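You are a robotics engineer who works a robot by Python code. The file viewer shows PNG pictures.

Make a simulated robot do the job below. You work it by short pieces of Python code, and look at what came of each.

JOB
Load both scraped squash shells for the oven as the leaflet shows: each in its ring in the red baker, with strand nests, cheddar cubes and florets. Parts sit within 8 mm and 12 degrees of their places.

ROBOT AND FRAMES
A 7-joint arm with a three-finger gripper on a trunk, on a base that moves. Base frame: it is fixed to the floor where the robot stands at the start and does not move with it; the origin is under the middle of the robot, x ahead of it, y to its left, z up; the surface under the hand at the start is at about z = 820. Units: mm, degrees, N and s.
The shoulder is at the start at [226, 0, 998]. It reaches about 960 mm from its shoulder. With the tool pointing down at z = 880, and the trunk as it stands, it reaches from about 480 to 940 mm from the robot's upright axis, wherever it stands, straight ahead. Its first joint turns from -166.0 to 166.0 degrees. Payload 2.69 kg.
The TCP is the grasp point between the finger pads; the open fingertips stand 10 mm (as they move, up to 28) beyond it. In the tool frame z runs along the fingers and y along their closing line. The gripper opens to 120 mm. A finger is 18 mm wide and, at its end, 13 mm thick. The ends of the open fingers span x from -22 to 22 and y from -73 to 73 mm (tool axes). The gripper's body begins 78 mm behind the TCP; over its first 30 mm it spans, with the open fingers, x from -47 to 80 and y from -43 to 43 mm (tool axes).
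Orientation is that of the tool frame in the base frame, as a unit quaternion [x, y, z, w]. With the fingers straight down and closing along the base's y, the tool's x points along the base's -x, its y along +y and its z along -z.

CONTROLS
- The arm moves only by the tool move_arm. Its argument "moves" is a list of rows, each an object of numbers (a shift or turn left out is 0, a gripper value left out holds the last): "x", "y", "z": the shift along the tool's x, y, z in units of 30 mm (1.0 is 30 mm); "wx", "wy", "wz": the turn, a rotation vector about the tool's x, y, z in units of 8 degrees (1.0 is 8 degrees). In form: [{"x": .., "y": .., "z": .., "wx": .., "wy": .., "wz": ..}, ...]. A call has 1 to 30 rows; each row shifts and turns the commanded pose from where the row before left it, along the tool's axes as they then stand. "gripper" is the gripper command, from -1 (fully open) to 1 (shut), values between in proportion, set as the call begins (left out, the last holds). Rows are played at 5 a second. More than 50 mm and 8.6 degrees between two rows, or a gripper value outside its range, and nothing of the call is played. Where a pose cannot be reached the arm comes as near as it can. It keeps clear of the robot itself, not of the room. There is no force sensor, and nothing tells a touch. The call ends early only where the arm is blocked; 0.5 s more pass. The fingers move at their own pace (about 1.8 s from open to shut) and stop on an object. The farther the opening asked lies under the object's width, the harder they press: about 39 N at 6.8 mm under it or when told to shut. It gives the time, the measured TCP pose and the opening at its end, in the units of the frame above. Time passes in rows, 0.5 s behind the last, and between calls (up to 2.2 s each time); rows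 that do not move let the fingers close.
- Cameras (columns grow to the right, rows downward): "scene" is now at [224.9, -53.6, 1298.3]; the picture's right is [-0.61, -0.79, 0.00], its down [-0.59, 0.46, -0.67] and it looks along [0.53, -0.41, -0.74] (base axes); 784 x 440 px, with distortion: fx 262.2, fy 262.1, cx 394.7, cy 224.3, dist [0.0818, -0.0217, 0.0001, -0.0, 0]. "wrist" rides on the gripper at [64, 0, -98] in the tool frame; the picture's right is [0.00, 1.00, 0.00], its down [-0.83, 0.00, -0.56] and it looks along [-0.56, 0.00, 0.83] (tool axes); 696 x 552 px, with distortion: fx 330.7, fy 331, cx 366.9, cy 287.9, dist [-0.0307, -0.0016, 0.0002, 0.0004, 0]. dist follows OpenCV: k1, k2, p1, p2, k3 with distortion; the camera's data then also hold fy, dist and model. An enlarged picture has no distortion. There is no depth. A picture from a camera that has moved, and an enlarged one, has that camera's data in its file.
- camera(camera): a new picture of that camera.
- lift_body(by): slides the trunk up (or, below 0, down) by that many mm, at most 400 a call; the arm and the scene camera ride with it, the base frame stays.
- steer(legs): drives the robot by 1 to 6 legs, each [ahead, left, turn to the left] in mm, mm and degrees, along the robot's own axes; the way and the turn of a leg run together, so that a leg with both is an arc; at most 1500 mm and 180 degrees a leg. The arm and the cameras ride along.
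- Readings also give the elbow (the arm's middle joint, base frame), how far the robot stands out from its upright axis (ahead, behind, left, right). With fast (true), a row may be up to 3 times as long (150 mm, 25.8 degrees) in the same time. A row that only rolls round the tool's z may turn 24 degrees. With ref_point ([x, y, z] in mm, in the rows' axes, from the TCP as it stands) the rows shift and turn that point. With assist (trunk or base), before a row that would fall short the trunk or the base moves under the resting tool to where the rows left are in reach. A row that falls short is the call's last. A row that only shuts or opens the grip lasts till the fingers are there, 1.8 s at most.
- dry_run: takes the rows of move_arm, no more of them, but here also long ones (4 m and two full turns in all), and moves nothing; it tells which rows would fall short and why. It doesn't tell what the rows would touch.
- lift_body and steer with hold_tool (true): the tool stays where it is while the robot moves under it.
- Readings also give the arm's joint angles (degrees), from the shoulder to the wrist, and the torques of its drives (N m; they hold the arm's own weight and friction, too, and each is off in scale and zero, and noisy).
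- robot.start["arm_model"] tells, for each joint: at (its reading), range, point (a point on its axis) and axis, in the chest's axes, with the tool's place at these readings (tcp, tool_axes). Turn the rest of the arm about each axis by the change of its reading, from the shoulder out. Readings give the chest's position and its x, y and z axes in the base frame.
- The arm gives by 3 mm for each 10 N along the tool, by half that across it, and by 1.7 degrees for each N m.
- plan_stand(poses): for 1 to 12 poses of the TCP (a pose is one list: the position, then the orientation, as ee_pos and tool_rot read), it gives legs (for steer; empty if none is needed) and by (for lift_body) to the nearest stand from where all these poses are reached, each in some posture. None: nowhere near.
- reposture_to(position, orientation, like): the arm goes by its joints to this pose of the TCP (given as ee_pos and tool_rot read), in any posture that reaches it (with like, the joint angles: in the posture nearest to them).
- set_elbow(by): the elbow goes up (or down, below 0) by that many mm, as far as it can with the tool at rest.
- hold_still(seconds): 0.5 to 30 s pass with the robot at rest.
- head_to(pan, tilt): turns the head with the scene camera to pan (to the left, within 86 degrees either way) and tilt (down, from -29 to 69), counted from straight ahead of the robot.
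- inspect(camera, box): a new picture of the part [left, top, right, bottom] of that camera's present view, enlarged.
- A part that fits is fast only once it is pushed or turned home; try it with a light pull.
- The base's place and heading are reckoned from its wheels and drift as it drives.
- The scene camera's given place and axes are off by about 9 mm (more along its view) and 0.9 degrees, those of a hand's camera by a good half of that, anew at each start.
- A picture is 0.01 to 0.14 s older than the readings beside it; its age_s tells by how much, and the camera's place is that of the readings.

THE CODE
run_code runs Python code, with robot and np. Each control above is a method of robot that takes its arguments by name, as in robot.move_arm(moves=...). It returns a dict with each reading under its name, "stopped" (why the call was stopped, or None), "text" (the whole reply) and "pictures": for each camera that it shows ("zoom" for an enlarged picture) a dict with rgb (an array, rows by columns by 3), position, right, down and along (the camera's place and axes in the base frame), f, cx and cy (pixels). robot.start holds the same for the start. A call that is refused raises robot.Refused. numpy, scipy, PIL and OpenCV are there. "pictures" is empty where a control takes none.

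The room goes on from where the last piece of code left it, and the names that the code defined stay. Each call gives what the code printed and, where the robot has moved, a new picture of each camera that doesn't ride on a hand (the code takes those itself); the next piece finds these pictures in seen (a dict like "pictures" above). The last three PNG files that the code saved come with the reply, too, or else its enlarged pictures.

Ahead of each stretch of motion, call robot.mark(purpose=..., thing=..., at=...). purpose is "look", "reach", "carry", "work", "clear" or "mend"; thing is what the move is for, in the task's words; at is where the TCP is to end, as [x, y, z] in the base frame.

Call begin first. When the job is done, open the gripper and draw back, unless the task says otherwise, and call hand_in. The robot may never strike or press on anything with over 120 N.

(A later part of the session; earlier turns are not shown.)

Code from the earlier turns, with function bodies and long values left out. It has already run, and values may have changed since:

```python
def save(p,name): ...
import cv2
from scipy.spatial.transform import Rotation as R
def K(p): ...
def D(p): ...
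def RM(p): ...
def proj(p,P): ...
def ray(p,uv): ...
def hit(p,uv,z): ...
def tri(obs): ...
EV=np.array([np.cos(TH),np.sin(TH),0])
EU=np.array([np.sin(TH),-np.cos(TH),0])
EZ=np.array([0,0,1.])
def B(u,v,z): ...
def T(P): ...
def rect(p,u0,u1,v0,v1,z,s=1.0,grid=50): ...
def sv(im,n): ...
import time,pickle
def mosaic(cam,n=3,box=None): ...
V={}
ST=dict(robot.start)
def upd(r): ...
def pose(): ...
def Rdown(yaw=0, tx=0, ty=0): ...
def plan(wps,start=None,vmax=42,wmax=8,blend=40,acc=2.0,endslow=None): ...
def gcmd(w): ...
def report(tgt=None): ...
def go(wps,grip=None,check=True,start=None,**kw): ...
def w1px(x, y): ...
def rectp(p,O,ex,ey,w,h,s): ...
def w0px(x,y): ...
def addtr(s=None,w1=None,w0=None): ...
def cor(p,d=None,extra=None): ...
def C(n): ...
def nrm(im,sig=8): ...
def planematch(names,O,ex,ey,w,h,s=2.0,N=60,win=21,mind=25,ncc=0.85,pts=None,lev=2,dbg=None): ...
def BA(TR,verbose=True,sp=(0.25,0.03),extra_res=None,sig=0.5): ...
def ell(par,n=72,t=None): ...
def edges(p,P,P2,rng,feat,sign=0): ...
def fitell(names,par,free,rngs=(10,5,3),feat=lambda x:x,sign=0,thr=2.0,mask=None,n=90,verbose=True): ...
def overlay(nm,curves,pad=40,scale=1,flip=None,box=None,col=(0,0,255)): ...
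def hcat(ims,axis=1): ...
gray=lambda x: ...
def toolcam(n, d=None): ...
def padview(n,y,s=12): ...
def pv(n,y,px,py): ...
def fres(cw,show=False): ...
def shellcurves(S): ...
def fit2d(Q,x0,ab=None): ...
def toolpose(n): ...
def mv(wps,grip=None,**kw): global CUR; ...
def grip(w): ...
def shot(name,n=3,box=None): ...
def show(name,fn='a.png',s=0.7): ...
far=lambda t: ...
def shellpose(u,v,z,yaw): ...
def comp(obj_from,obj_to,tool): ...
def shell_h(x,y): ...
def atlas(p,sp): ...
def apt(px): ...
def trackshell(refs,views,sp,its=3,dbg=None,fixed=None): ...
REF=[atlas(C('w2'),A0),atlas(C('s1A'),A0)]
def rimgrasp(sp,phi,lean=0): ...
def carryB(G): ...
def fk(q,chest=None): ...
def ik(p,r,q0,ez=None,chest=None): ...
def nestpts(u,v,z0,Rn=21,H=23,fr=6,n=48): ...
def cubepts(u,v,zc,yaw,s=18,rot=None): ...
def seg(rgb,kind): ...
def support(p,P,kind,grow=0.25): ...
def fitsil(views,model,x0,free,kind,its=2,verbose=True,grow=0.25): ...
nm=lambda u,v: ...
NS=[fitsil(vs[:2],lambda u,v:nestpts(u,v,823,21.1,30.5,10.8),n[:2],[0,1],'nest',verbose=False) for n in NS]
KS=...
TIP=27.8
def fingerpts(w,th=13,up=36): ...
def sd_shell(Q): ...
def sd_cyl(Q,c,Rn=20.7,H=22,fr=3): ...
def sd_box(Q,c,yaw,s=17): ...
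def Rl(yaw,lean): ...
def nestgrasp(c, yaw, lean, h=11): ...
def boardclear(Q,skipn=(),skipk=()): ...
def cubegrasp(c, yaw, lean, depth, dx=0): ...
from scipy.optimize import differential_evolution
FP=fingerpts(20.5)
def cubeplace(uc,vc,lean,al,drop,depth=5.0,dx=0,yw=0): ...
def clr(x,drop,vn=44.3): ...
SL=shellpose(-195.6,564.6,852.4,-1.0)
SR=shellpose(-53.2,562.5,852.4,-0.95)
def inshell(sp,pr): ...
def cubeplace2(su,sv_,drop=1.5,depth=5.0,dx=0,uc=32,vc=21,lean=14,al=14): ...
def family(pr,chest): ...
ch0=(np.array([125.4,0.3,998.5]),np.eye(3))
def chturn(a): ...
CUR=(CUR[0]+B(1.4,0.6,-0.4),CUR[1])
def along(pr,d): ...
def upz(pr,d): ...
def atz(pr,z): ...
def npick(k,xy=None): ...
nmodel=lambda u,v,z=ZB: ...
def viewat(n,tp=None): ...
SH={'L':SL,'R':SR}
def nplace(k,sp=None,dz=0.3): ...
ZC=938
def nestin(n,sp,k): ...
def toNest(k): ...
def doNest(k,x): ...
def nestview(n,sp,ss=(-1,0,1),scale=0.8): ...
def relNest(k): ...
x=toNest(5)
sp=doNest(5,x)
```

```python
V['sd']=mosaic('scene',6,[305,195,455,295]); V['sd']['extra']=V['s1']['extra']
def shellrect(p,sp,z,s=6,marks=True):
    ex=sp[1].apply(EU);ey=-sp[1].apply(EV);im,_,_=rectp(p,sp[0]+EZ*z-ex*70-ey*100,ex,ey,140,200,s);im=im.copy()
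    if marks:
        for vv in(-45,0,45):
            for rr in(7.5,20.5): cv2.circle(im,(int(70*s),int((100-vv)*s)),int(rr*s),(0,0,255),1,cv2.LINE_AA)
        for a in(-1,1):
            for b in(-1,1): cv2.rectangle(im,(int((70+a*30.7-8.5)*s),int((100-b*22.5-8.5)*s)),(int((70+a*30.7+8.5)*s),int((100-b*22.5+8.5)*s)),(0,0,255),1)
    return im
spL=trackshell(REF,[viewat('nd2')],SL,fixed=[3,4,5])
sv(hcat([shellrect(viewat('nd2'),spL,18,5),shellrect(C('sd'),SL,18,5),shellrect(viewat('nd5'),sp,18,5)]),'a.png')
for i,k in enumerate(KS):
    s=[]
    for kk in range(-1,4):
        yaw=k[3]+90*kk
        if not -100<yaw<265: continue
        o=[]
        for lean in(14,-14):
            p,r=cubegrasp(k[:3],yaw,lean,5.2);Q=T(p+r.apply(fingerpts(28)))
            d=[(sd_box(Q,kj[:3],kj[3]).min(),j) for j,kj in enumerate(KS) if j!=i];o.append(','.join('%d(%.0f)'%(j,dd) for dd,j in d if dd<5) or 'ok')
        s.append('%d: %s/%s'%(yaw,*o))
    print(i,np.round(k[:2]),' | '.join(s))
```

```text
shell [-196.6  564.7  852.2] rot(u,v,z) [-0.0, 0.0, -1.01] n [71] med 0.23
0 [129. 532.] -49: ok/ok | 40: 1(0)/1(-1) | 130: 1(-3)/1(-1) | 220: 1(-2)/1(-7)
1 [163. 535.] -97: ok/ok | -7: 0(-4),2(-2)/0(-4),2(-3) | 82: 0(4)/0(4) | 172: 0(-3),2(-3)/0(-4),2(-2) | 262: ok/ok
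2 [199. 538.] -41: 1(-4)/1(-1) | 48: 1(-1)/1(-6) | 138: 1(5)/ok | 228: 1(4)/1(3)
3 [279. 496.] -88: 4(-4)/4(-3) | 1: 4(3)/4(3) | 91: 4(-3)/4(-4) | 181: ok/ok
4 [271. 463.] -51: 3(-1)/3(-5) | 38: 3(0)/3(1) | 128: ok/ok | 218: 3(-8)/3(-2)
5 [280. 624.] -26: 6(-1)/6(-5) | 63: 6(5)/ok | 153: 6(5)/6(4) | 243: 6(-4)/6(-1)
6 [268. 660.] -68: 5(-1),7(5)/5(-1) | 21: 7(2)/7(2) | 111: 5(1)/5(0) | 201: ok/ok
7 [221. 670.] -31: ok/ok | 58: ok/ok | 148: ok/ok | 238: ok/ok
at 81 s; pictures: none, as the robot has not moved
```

View /workdir/runs/start0/a.png

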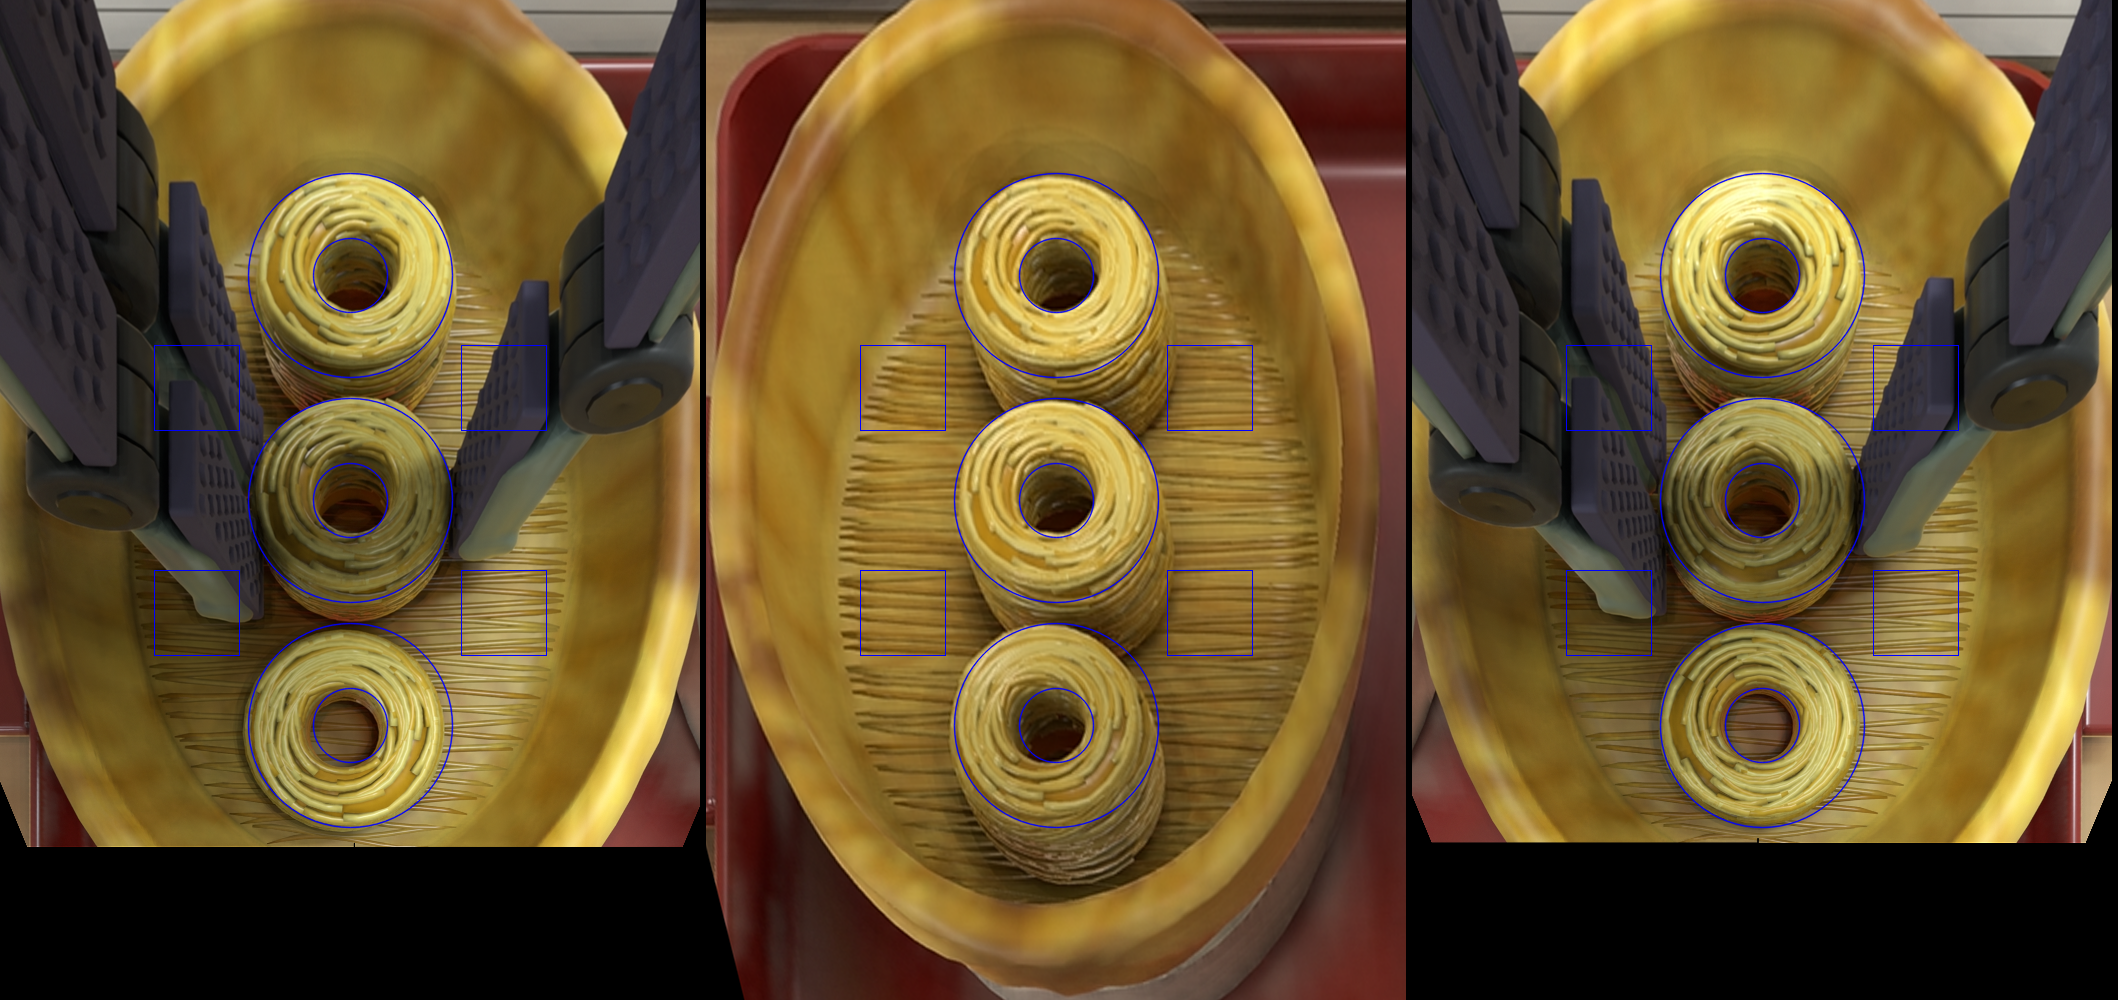

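```python
for i,yaw in((0,-49.9),(1,82.9),(7,58.9),(4,128.8),(3,91.4),(5,63.4),(6,111.2),(6,201.2),(5,243.4),(2,229),(3,181.4),(4,218.8)):
    for lean in(14,-14): print(i,yaw,lean,family(cubegrasp(KS[i][:3],yaw,lean,5.2),ch0))
NP={'L':[(1.0,44.7),(0.5,0),(-1.3,-45.6)],'R':[(0.2,44.8),(-0.3,0),(-0.3,-45)]}
def cubeplace3(su,sv_,uc=32,vc=21,lean=14,al=14,yw=0,drop=1.5,depth=5.2,dx=0):
    p,r=cubeplace2(su,sv_,drop-1.0,depth,dx,uc,vc,lean,al)   # real floor lies 1 mm under the strands
    c=B(su*uc,sv_*vc,0);dR=R.from_rotvec(EZ*np.radians(yw));return c+dR.apply(p-c),dR*r
def clear3(sn,pr,back=(0,5,10,20)):
    out=[]
    for b in back:
        p,r=along(pr,-b);Q=T(p+r.apply(FP));out.append([sd_cyl(Q,(n[0],n[1],-1)).min() for n in NP[sn]]+[sd_shell(Q+[0,0,1]).min()])
    return np.min(out,0)
for sn in'LR':
    for su in(-1,1):
        for sv_ in(1,-1):
            print(sn,su,sv_,[np.round(clear3(sn,cubeplace3(su,sv_,uc=uc,drop=2)),1).tolist() for uc in(31.5,32,32.5)])
for lean,al,yw in((14,14,0),(14,14,4),(18,14,3),(20,12,4),(20,12,2),(22,10,3)):
    pr=cubeplace3(1,-1,31.3,21,lean,al,yw,2.5);print(lean,al,yw,np.round(clear3('R',pr),1),family(inshell(SR,pr),ch0))
```

```text
0 -49.9 14 1040:(95,88,132) 1080:(102,81,132) 1110:(107,76,133) 1140:(112,70,134) 1165:(117,66,135)
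0 -49.9 -14 1040:(95,108,138) 1080:(102,101,140) 1110:(108,97,142) 1140:(113,92,145) 1165:(118,88,148)
1 82.9 14 1040:(95,112,0) 1080:(102,105,1) 1110:(108,99,2) 1140:(113,94,4) 1165:(118,90,6)
1 82.9 -14 1040:(95,83,5) 1080:(102,77,7) 1110:(107,72,8) 1140:(113,66,11) 1165:(117,62,13)
7 58.9 14 1040:(95,108,45) 1080:(103,100,45) 1110:(109,95,46) 1140:(115,89,48) 1165:(120,83,50)
7 58.9 -14 1040:(95,89,52) 1080:(103,82,54) 1110:(109,77,57) 1140:(114,72,61) 1165:(120,69,65)
4 128.8 14 1040:(95,107,-49) 1080:(103,100,-47) 1110:(108,95,-44) 1140:(114,90,-41) 1165:(119,86,-38)
4 128.8 -14 1040:(95,91,-61) 1080:(102,84,-61) 1110:(107,78,-61) 1140:(113,73,-60) 1165:(117,68,-59)
3 91.4 14 1040:(95,112,-10) 1080:(103,104,-8) 1110:(108,99,-6) 1140:(114,94,-4) 1165:(119,89,-1)
3 91.4 -14 1040:(95,84,-13) 1080:(102,77,-12) 1110:(107,72,-11) 1140:(113,66,-9) 1165:(118,62,-7)
5 63.4 14 1040:(95,109,36) 1080:(103,102,36) 1110:(109,96,37) 1140:(115,90,40) 1165:(120,84,43)
5 63.4 -14 1040:(95,87,39) 1080:(103,80,41) 1110:(108,75,44) 1140:(114,70,48) 1165:(119,66,52)
6 111.2 14 1040:(95,112,4) 1080:(104,104,5) 1110:(111,97,9)
6 111.2 -14 1040:(95,84,-10) 1080:(103,77,-9) 1110:(108,71,-8) 1140:(114,66,-5) 1165:(119,61,-2)
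6 201.2 14 1040:(96,99,-86) 1080:(103,92,-83) 1110:(110,87,-79) 1140:(116,82,-74)
6 201.2 -14 1040:(95,101,-102) 1080:(103,94,-103) 1110:(109,88,-102) 1140:(114,82,-101) 1165:(120,77,-99)
5 243.4 14 1040:(95,87,-140) 1080:(103,80,-138) 1110:(108,75,-135) 1140:(114,70,-131) 1165:(119,66,-127)
5 243.4 -14 1040:(95,109,-143) 1080:(103,102,-143) 1110:(109,96,-142) 1140:(115,90,-139) 1165:(120,84,-136)
2 229 14 1040:(95,87,-137) 1080:(102,81,-134) 1110:(108,76,-132) 1140:(113,71,-129) 1165:(118,67,-126)
2 229 -14 1040:(95,110,-148) 1080:(102,103,-148) 1110:(108,97,-147) 1140:(113,92,-146) 1165:(118,87,-145)
3 181.4 14 1040:(95,97,-94) 1080:(103,90,-91) 1110:(108,85,-88) 1140:(114,81,-85) 1165:(119,77,-81)
3 181.4 -14 1040:(95,103,-109) 1080:(102,95,-110) 1110:(108,90,-109) 1140:(113,85,-109) 1165:(118,80,-108)
4 218.8 14 1040:(95,87,-138) 1080:(102,80,-136) 1110:(108,75,-134) 1140:(113,71,-131) 1165:(118,67,-128)
4 218.8 -14 1040:(95,110,-149) 1080:(102,103,-149) 1110:(108,97,-148) 1140:(113,92,-147) 1165:(118,87,-145)
L -1 1 [[1.8, 1.0, 29.2, 2.0], [2.3, 1.1, 29.3, 1.5], [2.8, 1.2, 29.4, 1.0]]
L -1 -1 [[28.8, 1.0, -0.5, 2.0], [28.9, 1.1, 0.0, 1.5], [29.0, 1.2, 0.5, 1.0]]
L 1 1 [[-0.2, 0.8, 29.7, 2.0], [0.3, 0.9, 29.8, 1.5], [0.8, 1.0, 29.9, 1.0]]
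L 1 -1 [[28.4, 0.8, 2.1, 2.0], [28.5, 0.9, 2.6, 1.5], [28.6, 1.0, 3.1, 1.0]]
R -1 1 [[1.0, 0.8, 28.8, 2.0], [1.5, 1.0, 28.9, 1.5], [2.0, 1.0, 29.0, 1.0]]
R -1 -1 [[28.7, 0.8, 0.5, 2.0], [28.8, 1.0, 1.0, 1.5], [28.9, 1.0, 1.5, 1.0]]
R 1 1 [[0.6, 1.0, 28.9, 2.0], [1.1, 1.1, 29.0, 1.5], [1.6, 1.2, 29.1, 1.0]]
R 1 -1 [[28.6, 1.0, 1.1, 2.0], [28.7, 1.1, 1.6, 1.5], [28.8, 1.2, 2.1, 1.0]]
14 14 0 [28.7  1.4  0.9  2.3] 1080:(101,108,175) 1110:(106,103,176) 1140:(112,98,177) 1165:(116,93,178)
14 14 4 [30.1  1.5  2.5  1.8] 1080:(101,109,172) 1110:(106,104,172) 1140:(112,99,173) 1165:(116,94,174)
18 14 3 [30.4  2.5  1.9  1.1] 1080:(101,113,171) 1110:(106,107,172) 1140:(112,102,173) 1165:(116,97,174)
20 12 4 [29.9  2.1  2.3  1. ] 1080:(101,114,171) 1110:(107,109,172) 1140:(112,104,173) 1165:(117,99,174)
20 12 2 [29.4  2.2  1.5  1.3] 1080:(101,114,172) 1110:(107,109,173) 1140:(112,103,174) 1165:(117,99,175)
22 10 3 [28.9  1.7  1.8  1. ] 1110:(107,110,173) 1140:(112,105,175) 1165:(117,100,176)
at 81 s; pictures: none, as the robot has not moved
```

```python
g=cubegrasp(KS[0][:3],KS[0][3]-90,-14,5.2)
r1=plan([(*atz(CUR,ZC),22),(*atz(g,925),40),along(g,-30)],start=CUR)
for yw in(0,2,3,4,5,6):
    pl=inshell(SR,cubeplace3(1,-1,31.3,21,14,14,yw,2.5))
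    r2=plan([(*atz(g,930),30),(*along(pl,-45),20),pl],start=along(g,-30))
    print(yw,np.round(clear3('R',cubeplace3(1,-1,31.3,21,14,14,yw,2.5)),1),len(r1+r2),robot.dry_run(moves=r1+r2)['text'][:200])
```

```text
0 [28.7  1.4  0.9  2.3] 19 would fall short: row 18 (row 18: joint 6, 7 at its end (1 is at the shoulder); short by 11.0 mm and 1.0 degrees; another posture of the arm reaches the last pose; with assist the robot looks for a pl
2 [29.4  1.5  1.7  2.4] 18 every row is in reach
3 [29.7  1.5  2.1  2.1] 18 every row is in reach
4 [30.1  1.5  2.5  1.8] 18 every row is in reach
5 [30.4  1.6  2.9  1.4] 18 every row is in reach
6 [30.6  1.6  3.3  1.1] 18 every row is in reach
at 81 s; pictures: scene
```

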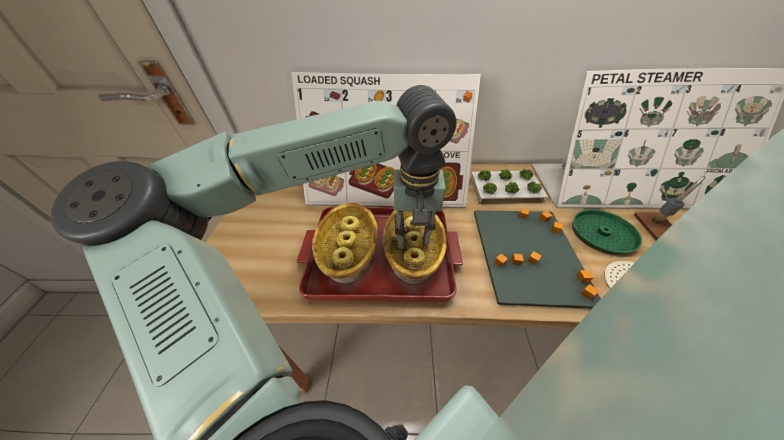

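```python
CPLAN=[(0,-90,'R',1,-1),(1,90,'L',1,1),(7,90,'L',-1,1),(4,90,'R',-1,1),(3,90,'R',1,1),(6,180,'L',-1,-1),(5,270,'R',-1,-1),(2,270,'L',1,-1)]
DEPTH=5.2
def cpick(k,x=None):
    i,dy,sn,su,sv_=CPLAN[k]; x=KS[i] if x is None else x
    return cubegrasp(x[:3],x[3]+dy,14*su*sv_,DEPTH)
def toCube(k,exit=None,mid=None):
    g=cpick(k); i=CPLAN[k][0]; robot.mark(purpose='reach',thing='cheddar cube %d'%(k+1),at=g[0].tolist())
    e=exit if exit is not None else (*along(CUR,-44),20)
    pre=along(g,-30)
    w=[e]+(mid or [])+[(*along(g,-62),30),pre]
    mv(w,acc=2.5,endslow=2.5,wmax=8.4)
    shot('ca',4,[290,130,470,300])
    x=fitsil([viewat('ca')],cubepts,KS[i],[0,1,3],'cube'); print('expected',np.round(KS[i],1)); 
    assert np.linalg.norm(x[:2]-KS[i][:2])<4 and abs(x[3]-KS[i][3])<5
    return x
def grabCube(k,x):
    g=cpick(k,x); mv([g],grip=27,vmax=11,acc=2.0); grip(12.5)
    shot('cb',5,[310,200,450,320]); x2=fitsil([viewat('cb')],cubepts,x,[0,1,3],'cube'); x3=fitsil([viewat('cb')],cubepts,x2,[0,1,2,3],'cube')
    print('in hand',np.round(CUR[1].inv().apply(B(*x2[:3])-CUR[0]),1),np.round(CUR[1].inv().apply(B(*x3[:3])-CUR[0]),1),'nominal',np.round(CUR[1].inv().apply(B(*x[:3])-CUR[0]),1))
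    assert 13.5<ST['grip_width']<18.5
    return x2
relNest(5)
x=toCube(0,exit=(*atz(CUR,ZC),22))
im1=overlay(viewat('ca'),[cubepts(*x)],scale=2,pad=120)
x2=grabCube(0,x)
sv(hcat([im1,overlay(viewat('cb'),[cubepts(*x2)],scale=1.5,pad=120)]),'c.png')
```

```text
t 81.4 uvz [-53.7 563.2 893. ] grip 45.1 stopped None err [-0.5  0.7  1.3] rot err [-0.11, 0.04, -0.2]
  joints [-11.1, 100.5, 75.0, 120.9, 73.1, 97.4, 106.9] elbow [-387.6  430.8 1070.3] torq [-0.68, 14.1, -7.15, -3.48, 0.0, 0.12, -0.01]
t 83.8 uvz [138.  539.8 895. ] grip 45.1 stopped None err [-0.6 -0.  -0.5] rot err [-0.1, -0.1, -0.29]
  joints [26.7, 106.1, 85.7, 97.5, 65.0, 103.2, 141.6] elbow [-173.9  521.9 1100. ] torq [-0.92, 16.87, -7.85, -2.92, -0.16, 0.33, -0.04]
[128.9, 531.0, 836.0, 39.3, 16.5] views 1 med [0.18]
expected [128.9 531.7 836.   40.1  16.5]
t 85.0 uvz [133.9 534.9 866.9] grip 27.1 stopped None err [0.8 0.5 0.5] rot err [-0.18, 0.05, -0.17]
  joints [25.8, 104.0, 87.4, 100.6, 67.3, 101.0, 141.4] elbow [-181.5  528.  1088.5] torq [-0.93, 16.97, -7.56, -2.84, -0.18, 0.38, 0.02]
t 85.8 uvz [133.9 534.9 867. ] grip 17.4 stopped None err [0.8 0.5 0.6] rot err [-0.1, -0.03, -0.16]
  joints [25.8, 104.0, 87.4, 100.6, 67.3, 101.0, 141.4] elbow [-181.5  528.  1088.5] torq [-1.02, 17.02, -7.51, -2.75, -0.17, 0.38, 0.03]
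[128.3, 530.4, 836.0, 40.0, 16.5] views 1 med [0.1]
[128.1, 530.3, 837.1, 40.1, 16.5] views 1 med [0.11]
in hand [-1.3 -0.1 31. ] [-0.8 -0.1 30. ] nominal [-2.1  0.  30.8]
at 86 s; pictures: scene, c.png
```

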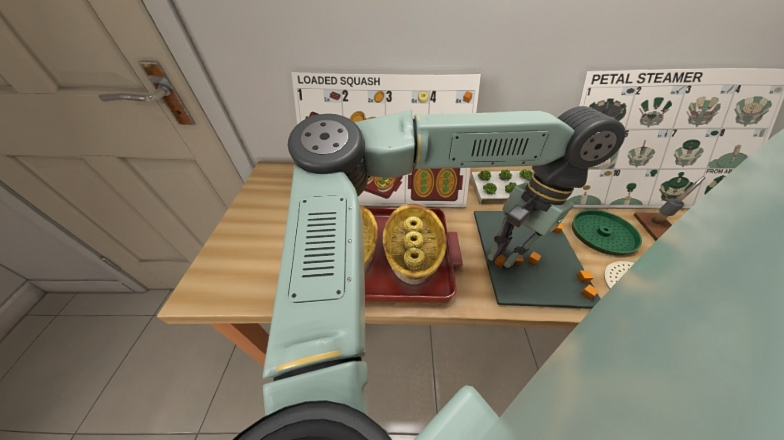

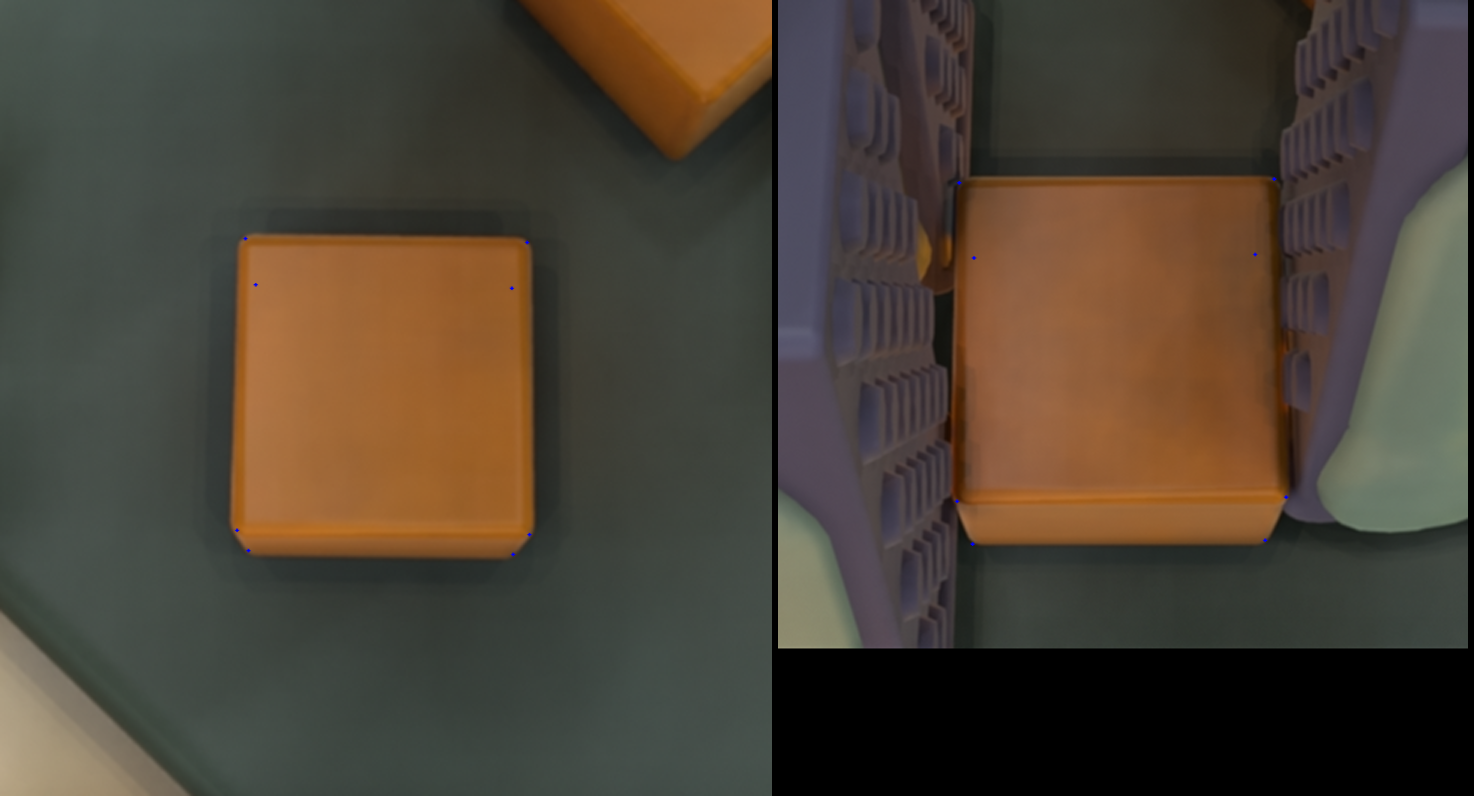

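```python
CP={0:dict(uc=31.3,yw=4.5,drop=2.0)}
def cplace(k,sp=None,**kw):
    i,dy,sn,su,sv_=CPLAN[k]; a=dict(CP[k]); a.update(kw)
    return inshell(SH[sn] if sp is None else sp,cubeplace3(su,sv_,**a))
def carryCube(k,back=20):
    pl=cplace(k); sn=CPLAN[k][2]
    robot.mark(purpose='carry',thing='cheddar cube %d to the %s shell'%(k+1,'left' if sn=='L' else 'right'),at=pl[0].tolist())
    mv([(*atz(CUR,ZC+2),45),(*along(pl,-50),20),along(pl,-back)],acc=2.5,endslow=3 if back else 6,wmax=8.4)
    shot('cc%d'%k,3,[130,20,600,440]); 
    return trackshell(REF,[viewat('cc%d'%k)],SH[sn],fixed=[3,4,5])
sp=carryCube(0); trackshell(REF,[C('cc0')],SR,fixed=[3,4,5])
print(np.round(clear3('R',cubeplace3(1,-1,**CP[0])),1))
show('cc0','c.png',0.8)
```

```text
t 88.0 uvz [-10.2 526.8 912. ] grip 17.4 stopped None err [ 0.8 -0.4 -0.1] rot err [0.11, 0.19, -0.38]
  joints [2.7, 107.1, 74.7, 128.0, 78.9, 107.0, 171.2] elbow [-311.4  475.  1113.2] torq [-0.85, 13.12, -6.66, -3.63, 0.37, 0.45, -0.01]
shell [-53.1 562.4 852.3] rot(u,v,z) [0.0, -0.0, -1.29] n [117] med 0.19
shell [-51.5 562.2 851.8] rot(u,v,z) [0.0, -0.0, -0.95] n [117] med 0.19
[30.1  1.1  2.7  1.4]
at 88 s; pictures: scene, c.png
```

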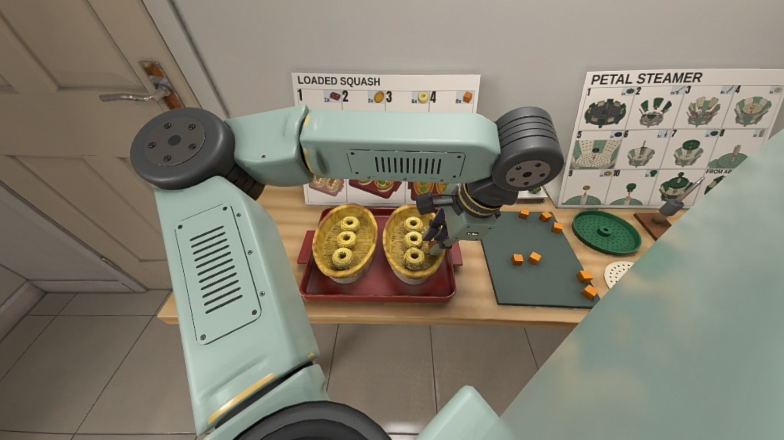

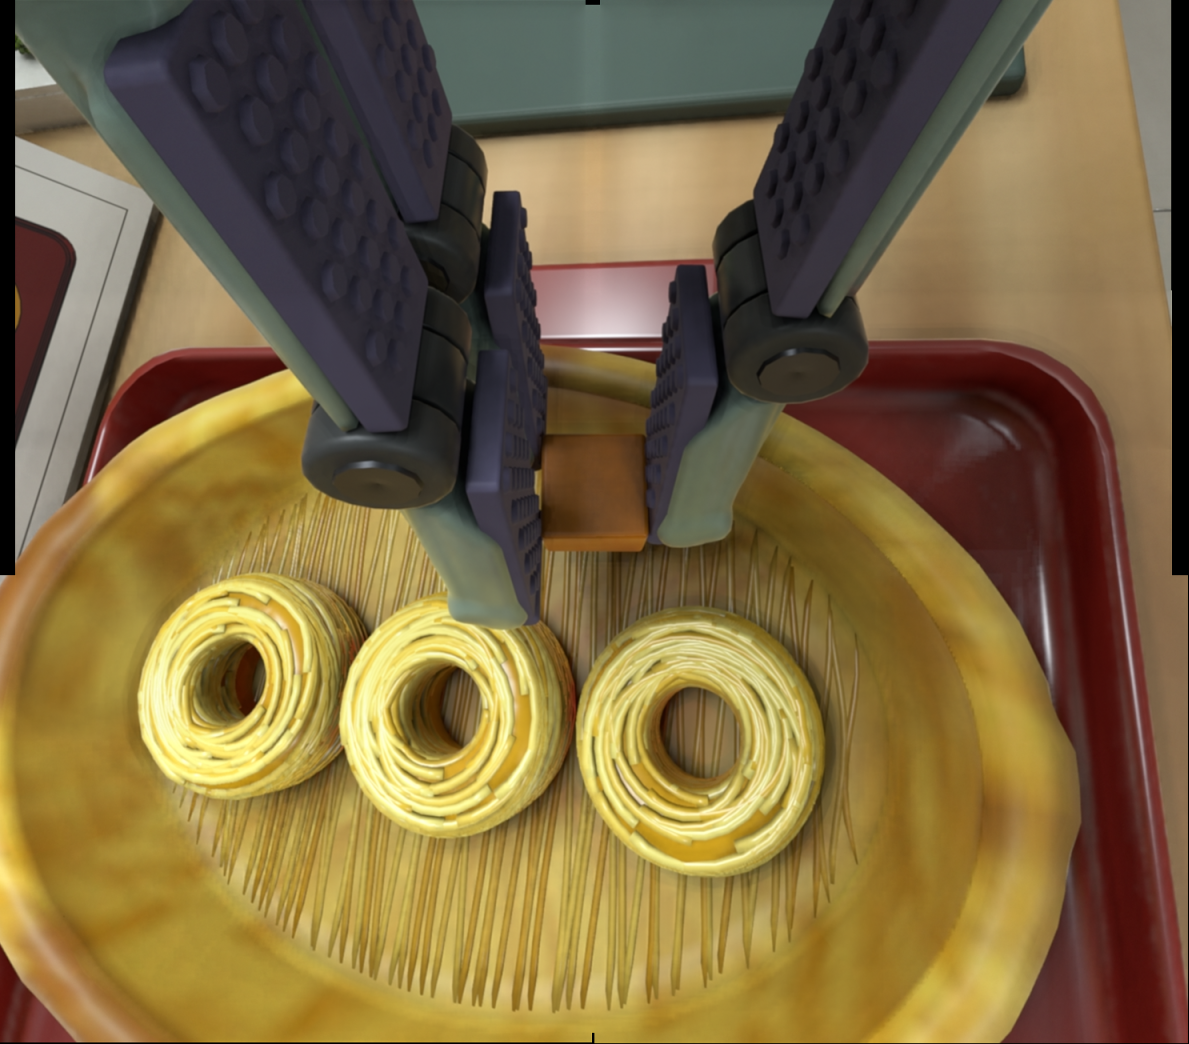

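```python
pl=cplace(0,sp); mv([pl],vmax=8)
shot('cd0',3,[130,20,600,440]); s2=trackshell(REF,[viewat('cd0')],SR,fixed=[3,4,5])
rel=(s2[1].inv().apply(CUR[0]-s2[0]),s2[1].inv()*CUR[1]); print(np.round(clear3('R',rel,(0,)),1))
show('cd0','c.png',0.8)
```

```text
t 89.1 uvz [-16.3 530.8 895.1] grip 17.4 stopped None err [-0.  -0.5  1.9] rot err [-0.17, 0.3, -0.23]
  joints [1.9, 105.9, 76.9, 129.2, 81.6, 105.7, 171.9] elbow [-317.6  474.7 1107.8] torq [-1.62, 12.86, -5.88, -3.04, 0.03, 0.35, 0.07]
shell [-53.7 562.3 850.5] rot(u,v,z) [-0.0, 0.0, -0.96] n [86] med 0.18
[30.6  2.9  3.1  1.7]
at 89 s; pictures: scene, c.png
```

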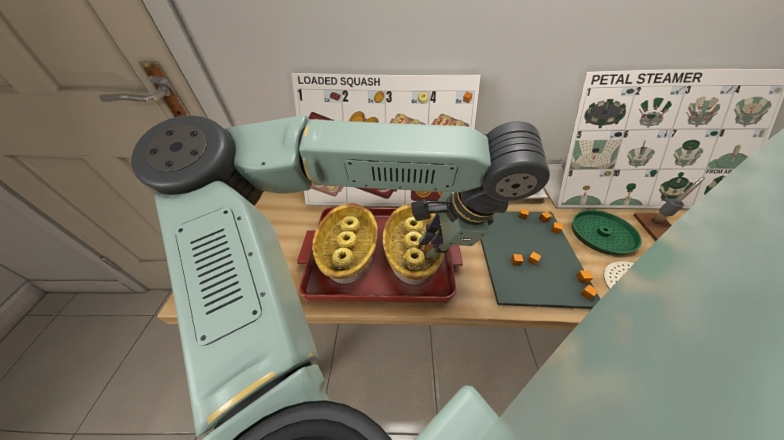

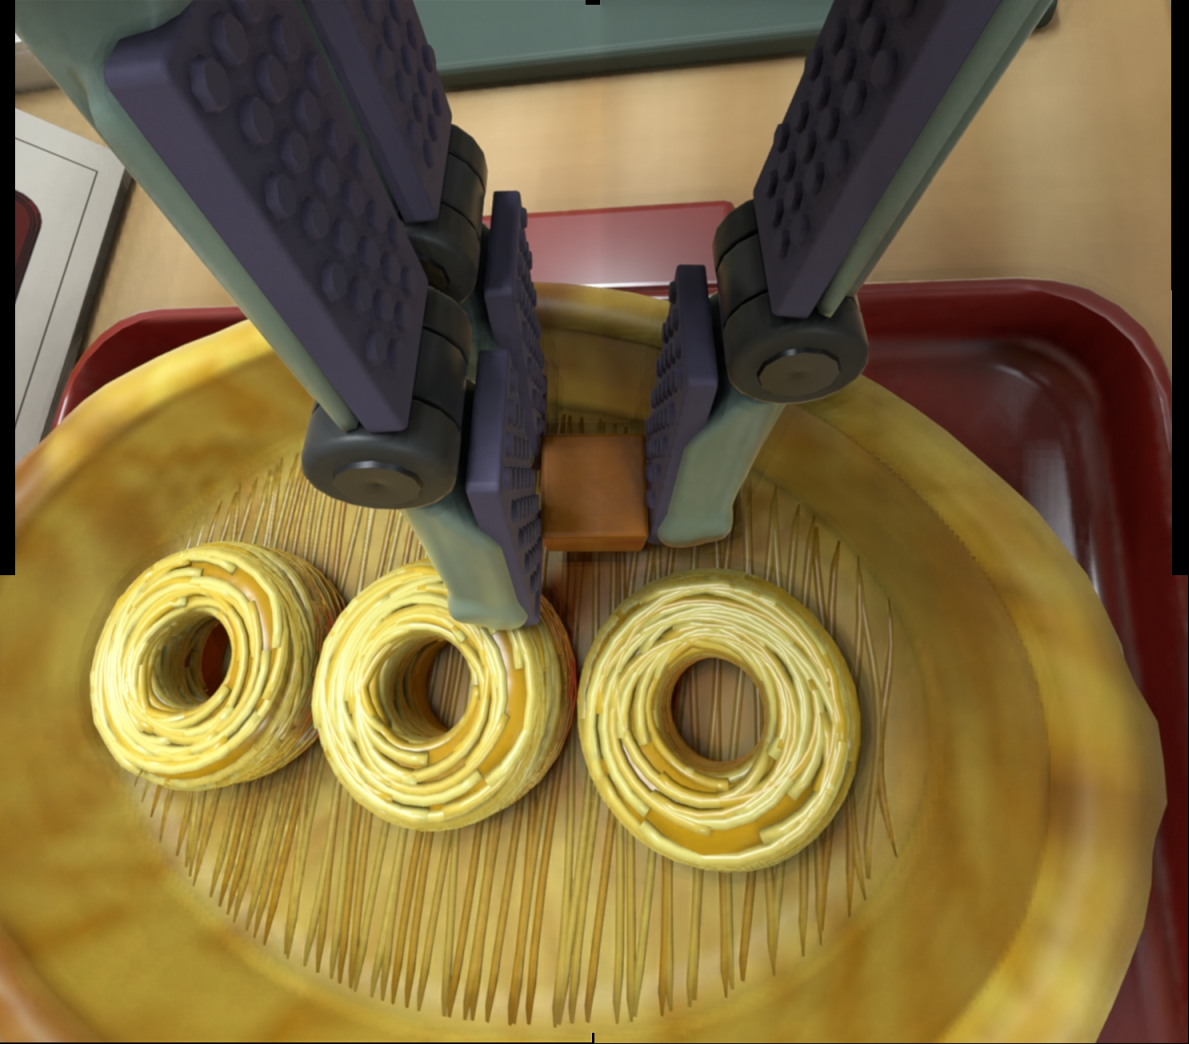

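```python
def relCube(k):
    robot.mark(purpose='clear',thing='cheddar cube %d'%(k+1),at=along(CUR,-44)[0].tolist()); grip(21)
def cubetarget(k,sp,uc=30.7,vc=22.5,yw=0):
    i,dy,sn,su,sv_=CPLAN[k]; c=T(sp[0]+sp[1].apply(B(su*uc,sv_*vc,7.6))); return [*c,np.degrees(sp[1].as_rotvec()[2])+yw,16.5]
relCube(0)
shot('ce0',3,[130,20,600,440]); s3=trackshell(REF,[viewat('ce0')],SR,fixed=[3,4,5])
sv(overlay(viewat('ce0'),[cubepts(*cubetarget(0,s3))],scale=2,pad=200),'c.png')
```

```text
t 89.7 uvz [-14.9 530.7 895.5] grip 21.8 stopped None err [ 1.4 -0.6  2.3] rot err [-0.22, 0.15, -0.25]
  joints [1.9, 105.9, 77.0, 129.3, 81.7, 105.7, 171.8] elbow [-316.9  474.9 1103.6] torq [-1.17, 12.77, -6.56, -3.72, 0.28, 0.46, -0.01]
shell [-53.1 561.9 851.5] rot(u,v,z) [-0.0, 0.0, -0.6] n [90] med 0.14
at 90 s; pictures: scene, c.png
```

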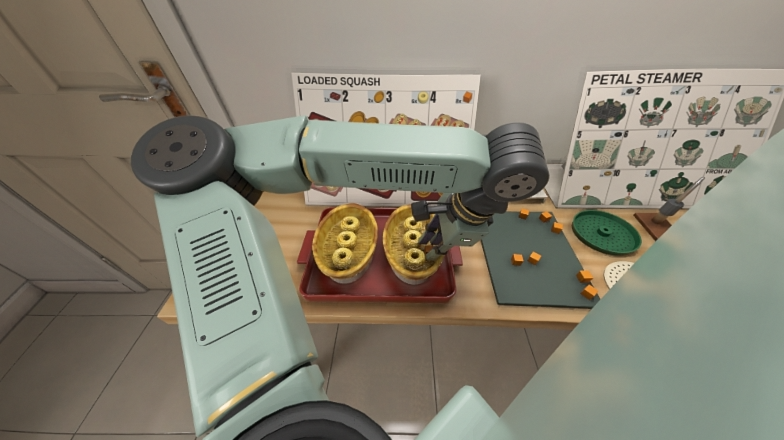

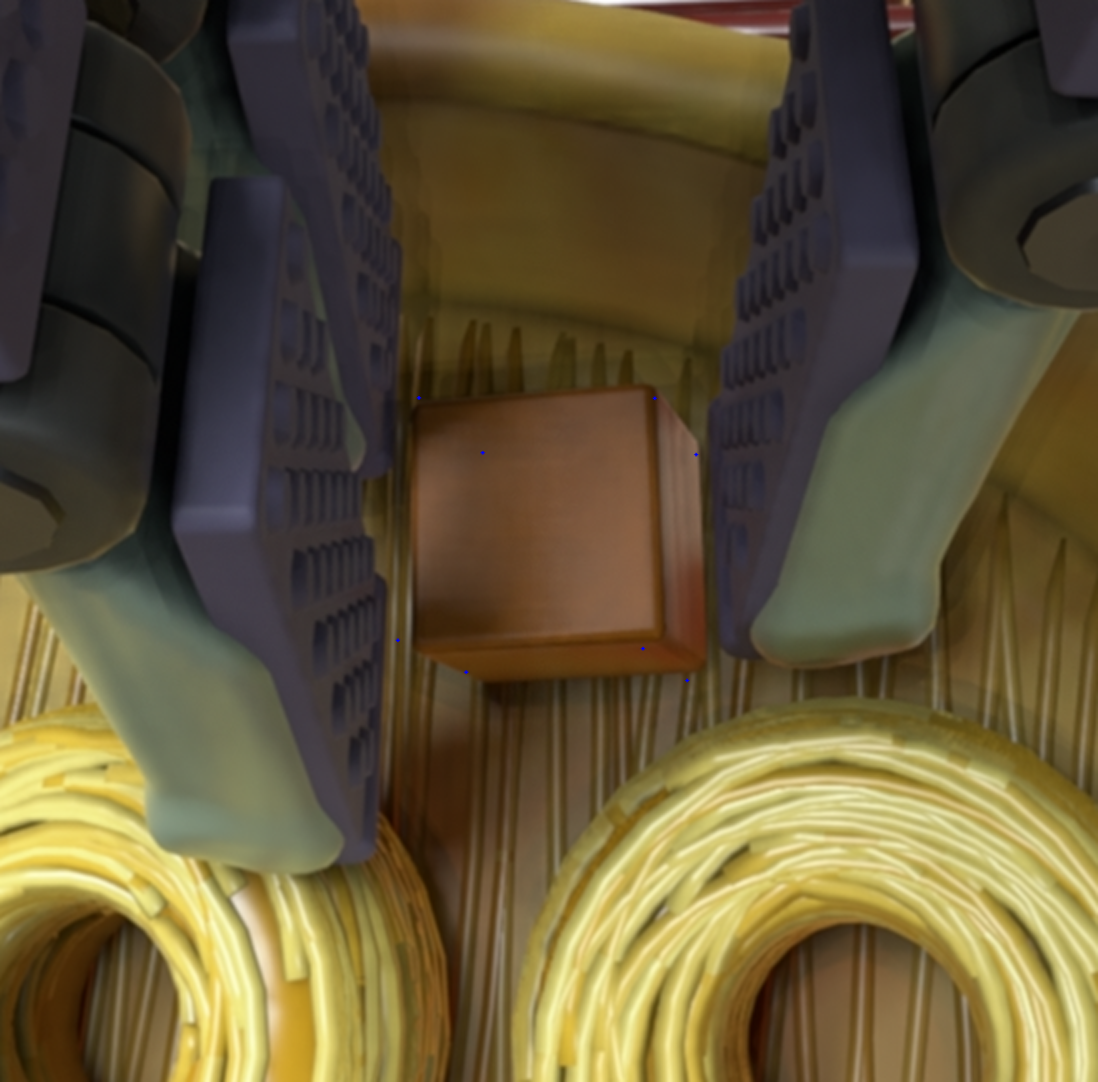

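```python
sv(hcat([shellrect(viewat('cc0'),sp,18,5),shellrect(viewat('cd0'),s2,18,5),shellrect(viewat('ce0'),s3,18,5)]),'a.png')
print(trackshell(REF,[C('cd0')],SR)[0],trackshell(REF,[C('ce0')],SR)[0])
```

```text
shell [-52.1 561.3 852. ] rot(u,v,z) [0.06, -0.07, -1.06] n [87] med 0.16
shell [-52.3 561.3 852.3] rot(u,v,z) [0.16, 0.22, -0.42] n [90] med 0.14
[ 472.8 -307.   852. ] [ 473.  -306.8  852.3]
at 90 s; pictures: none, as the robot has not moved
```

View /workdir/runs/start0/a.png

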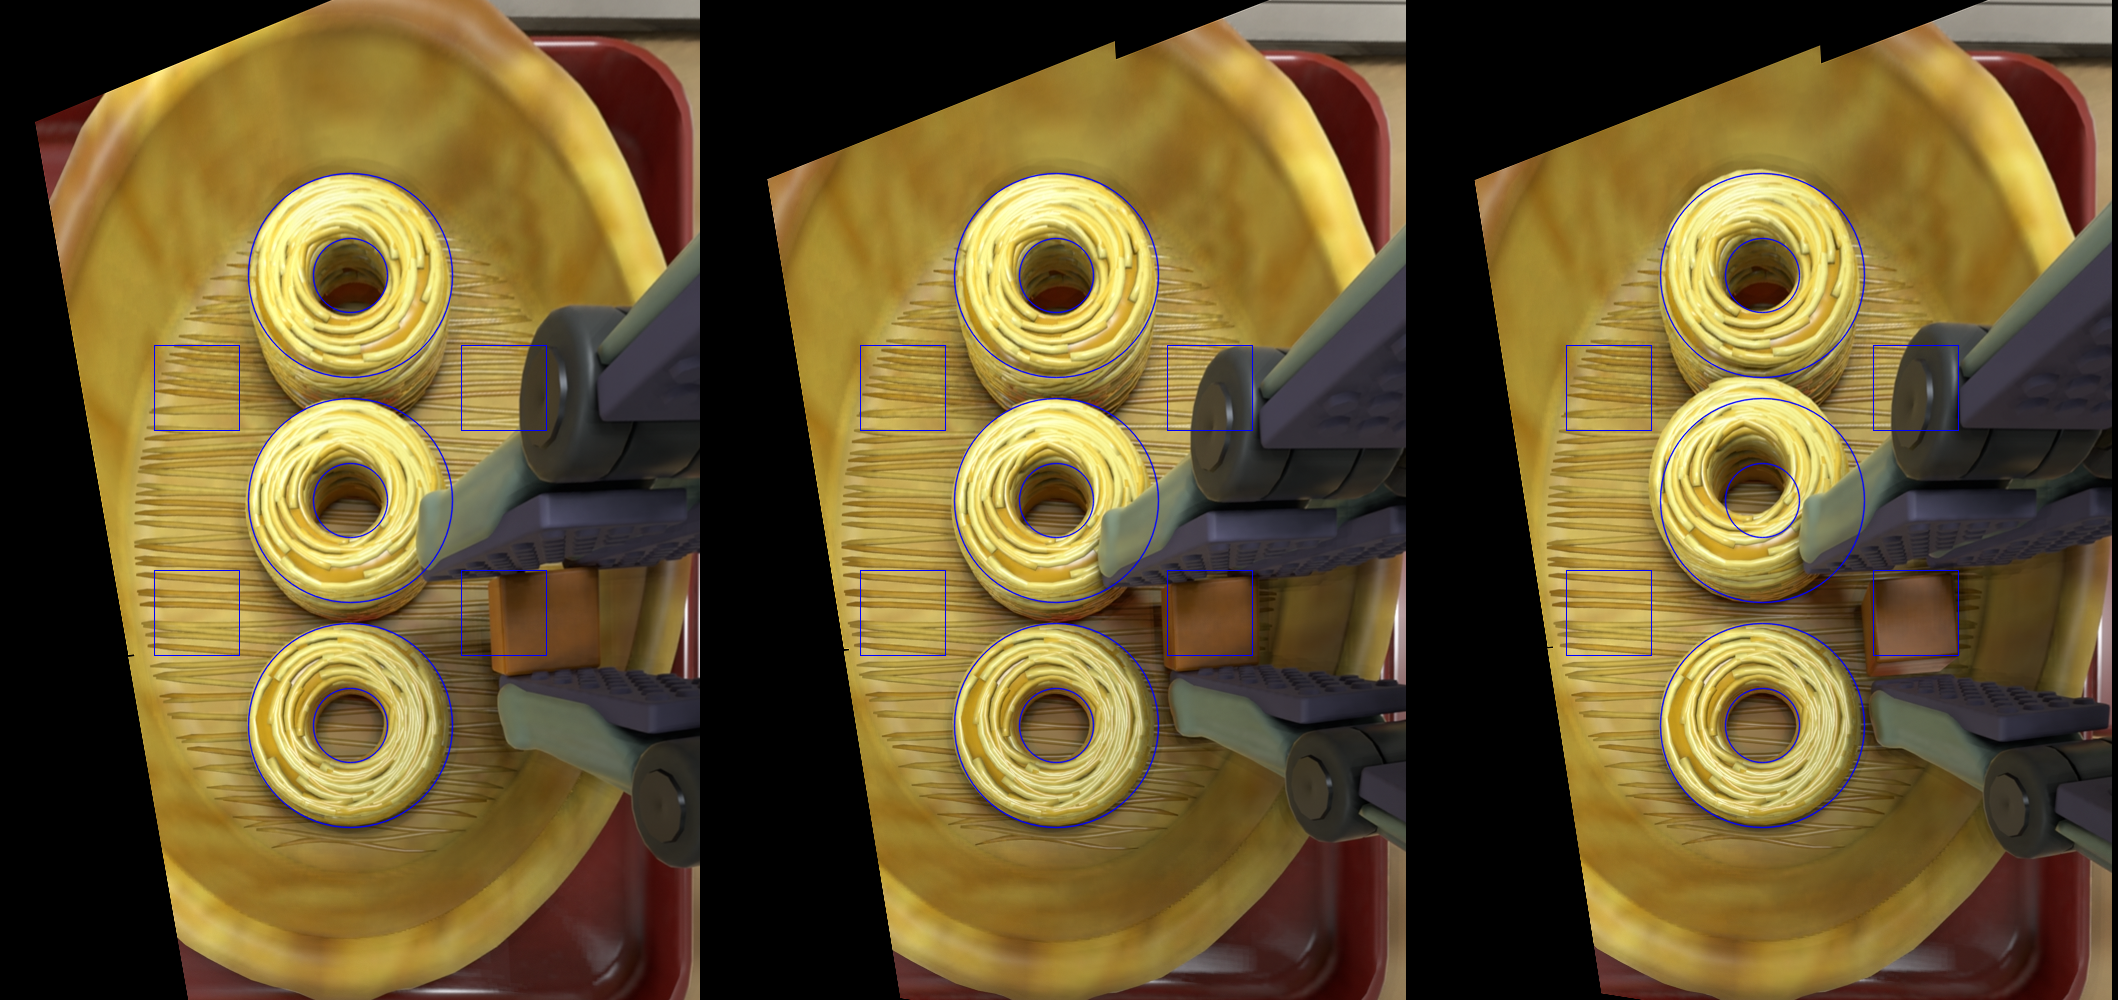

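```python
def relpose(n,s): c=V[n]['cmd']; return s[1].inv().apply(c[0]-s[0]),s[1].inv()*c[1]
for n,s,w,nc in(('cd0',s2,17.4,(-0.3,0)),('ce0',s3,21.8,(-2.5,4.3))):
    p,r=relpose(n,s);Fp=fingerpts(w);Q=T(p+r.apply(Fp))
    for fr,H,Rn in((3,22,20.7),(0,22,20.7),(0,23,20.7),(0,24,20.7),(0,22,21.5)):
        d=sd_cyl(Q,(nc[0],nc[1],-1),Rn,H,fr);j=d.argmin();print(n,fr,H,Rn,'%.1f'%d[j],Q[j],Fp[j])
    print('wall',sd_shell(Q+[0,0,1]).min(),'cube edge z',T(p+r.apply([-1.3,0,31]))[2]-8.7*(np.cos(np.radians(14))+np.sin(np.radians(14))))
# nest top from stereo
TN=planematch(['cd0','cc0','sd'],B(-80,630,873),EU,-EV,55,135,s=6,N=60,mind=14,win=21,ncc=0.75); 
print(np.round(sorted(T(np.array([tri([(C(n),uv) for n,uv in t.items()])[0] for t in TN if 'sd' in t]))[:,2]),1))
r=robot.inspect(camera='scene',box=[395,205,465,275]); save(r['pictures']['zoom'],'z.png')
V['s2i']=mosaic('scene',6,[410,86,480,106]); 
im=V['s2']['rgb'][140:215,1170:1270]; sv(cv2.resize(im,None,fx=8,fy=8,interpolation=cv2.INTER_CUBIC),'b.png')
```

```text
cd0 3 22 20.7 2.9 [ 14.4 -13.8  23.4] [16.  13.  27.8]
cd0 0 22 20.7 2.0 [ 16.3 -13.5  22.9] [14.  13.  27.8]
cd0 0 23 20.7 1.2 [ 16.3 -13.5  22.9] [14.  13.  27.8]
cd0 0 24 20.7 0.3 [ 12.6 -16.1  23.3] [18.  10.9 27.8]
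cd0 0 22 21.5 1.9 [ 14.6 -15.9  22.9] [16.  10.9 27.8]
wall 2.361181490111985 cube edge z 2.601093726185651
ce0 3 22 20.7 3.2 [11.5 -9.5 23.9] [18.  17.4 27.8]
ce0 0 22 20.7 2.4 [ 11.6 -11.6  23.4] [18.  15.2 27.8]
ce0 0 23 20.7 1.4 [13.4 -9.2 23.4] [16.  17.4 27.8]
ce0 0 24 20.7 0.5 [13.4 -9.2 23.4] [16.  17.4 27.8]
ce0 0 22 21.5 2.1 [15.3 -9.  23. ] [14.  17.4 27.8]
wall 1.8890884727243864 cube edge z 1.6093763520073896
[869.7 870.4 871.3 871.8 872.1 872.7 873.1 873.5 873.9 874.2 874.4 874.5 874.6 874.6 874.7 875.  876.3]
at 90 s; pictures: z.png, b.png
```

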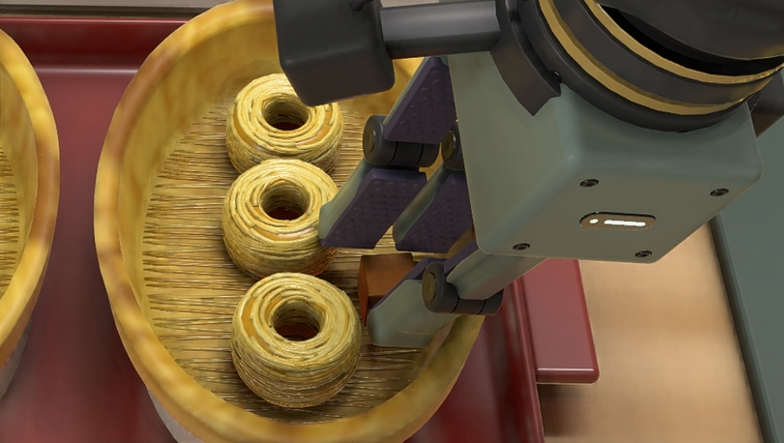

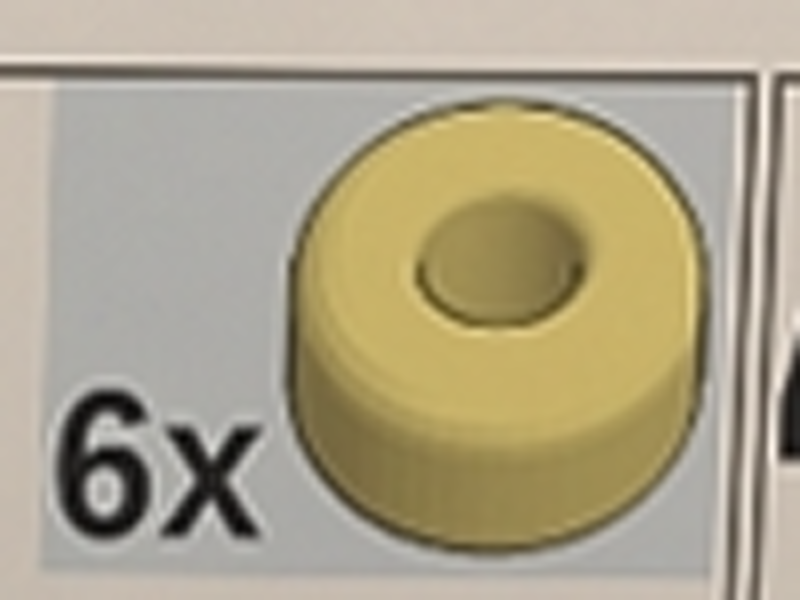

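```python
NP['R'][1]=(-2.5,4.3); NP['R'][0]=(0.2,45.3)
def fingeredges(w,th=13,up=30):
    P=[]
    for x0,x1,sg in((-9,9,-1),(-22,-4,1),(4,22,1)):
        g=np.array(np.meshgrid(np.linspace(x0,x1,19),sg*(w/2+np.linspace(0,th,8)),TIP+0.2-np.linspace(0,up,16),indexing='ij'))
        m=np.zeros(g.shape[1:],bool);m[:,:,0]=True;m[[0,-1],:,:]=True
        P.append(g[:,m].T)
    return np.concatenate(P)
FP=np.concatenate([fingeredges(17.4)[::2],fingeredges(21.5)])
def clear3(sn,pr,back=(0,8,18)):
    out=[]
    for b in back:
        p,r=along(pr,-b);Q=T(p+r.apply(FP));out.append([sd_cyl(Q,(n[0],n[1],-1),20.6,24.2,0).min() for n in NP[sn]]+[sd_shell(Q+[0,0,0.5]).min()])
    return np.min(out,0)
def optc(sn,su,sv_,drop,depth=4.8,seed=1):
    def f(x):
        c=clear3(sn,cubeplace3(su,sv_,x[0],x[1],x[2],x[3],x[4]*su*-sv_,drop,depth,x[5]*su*sv_),(0,)); c[3]+=0.5
        return -c.min()+0.02*abs(x[4])+0.005*(x[2]+x[3])
    o=differential_evolution(f,[(29.5,33),(20.5,25),(8,22),(0,20),(-2,4),(-1.5,1.5)],maxiter=22,popsize=7,seed=seed,polish=False);x=o.x
    return x,clear3(sn,cubeplace3(su,sv_,x[0],x[1],x[2],x[3],x[4]*su*-sv_,drop,depth,x[5]*su*sv_))
t=time.time()
for drop in(2,3.5,5,6.5):
    x,c=optc('L',1,1,drop);print(drop,np.round(x,1),np.round(c,1))
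print(time.time()-t)
```

```text
2 [32.2 21.  15.2 19.2  0.8 -0.6] [ 0.5  0.5 31.8 -0.1]
3.5 [32.8 20.6 17.2 15.3  2.8 -1.1] [ 1.2  1.2 30.8  0.7]
5 [32.5 20.6 15.7 14.8  1.9  0.2] [ 1.8  1.9 30.2  1.3]
6.5 [32.4 20.6 12.3 15.1  2.6  0.4] [ 2.5  2.5 30.3  1.9]
1.6045057773590088
at 90 s; pictures: none, as the robot has not moved
```

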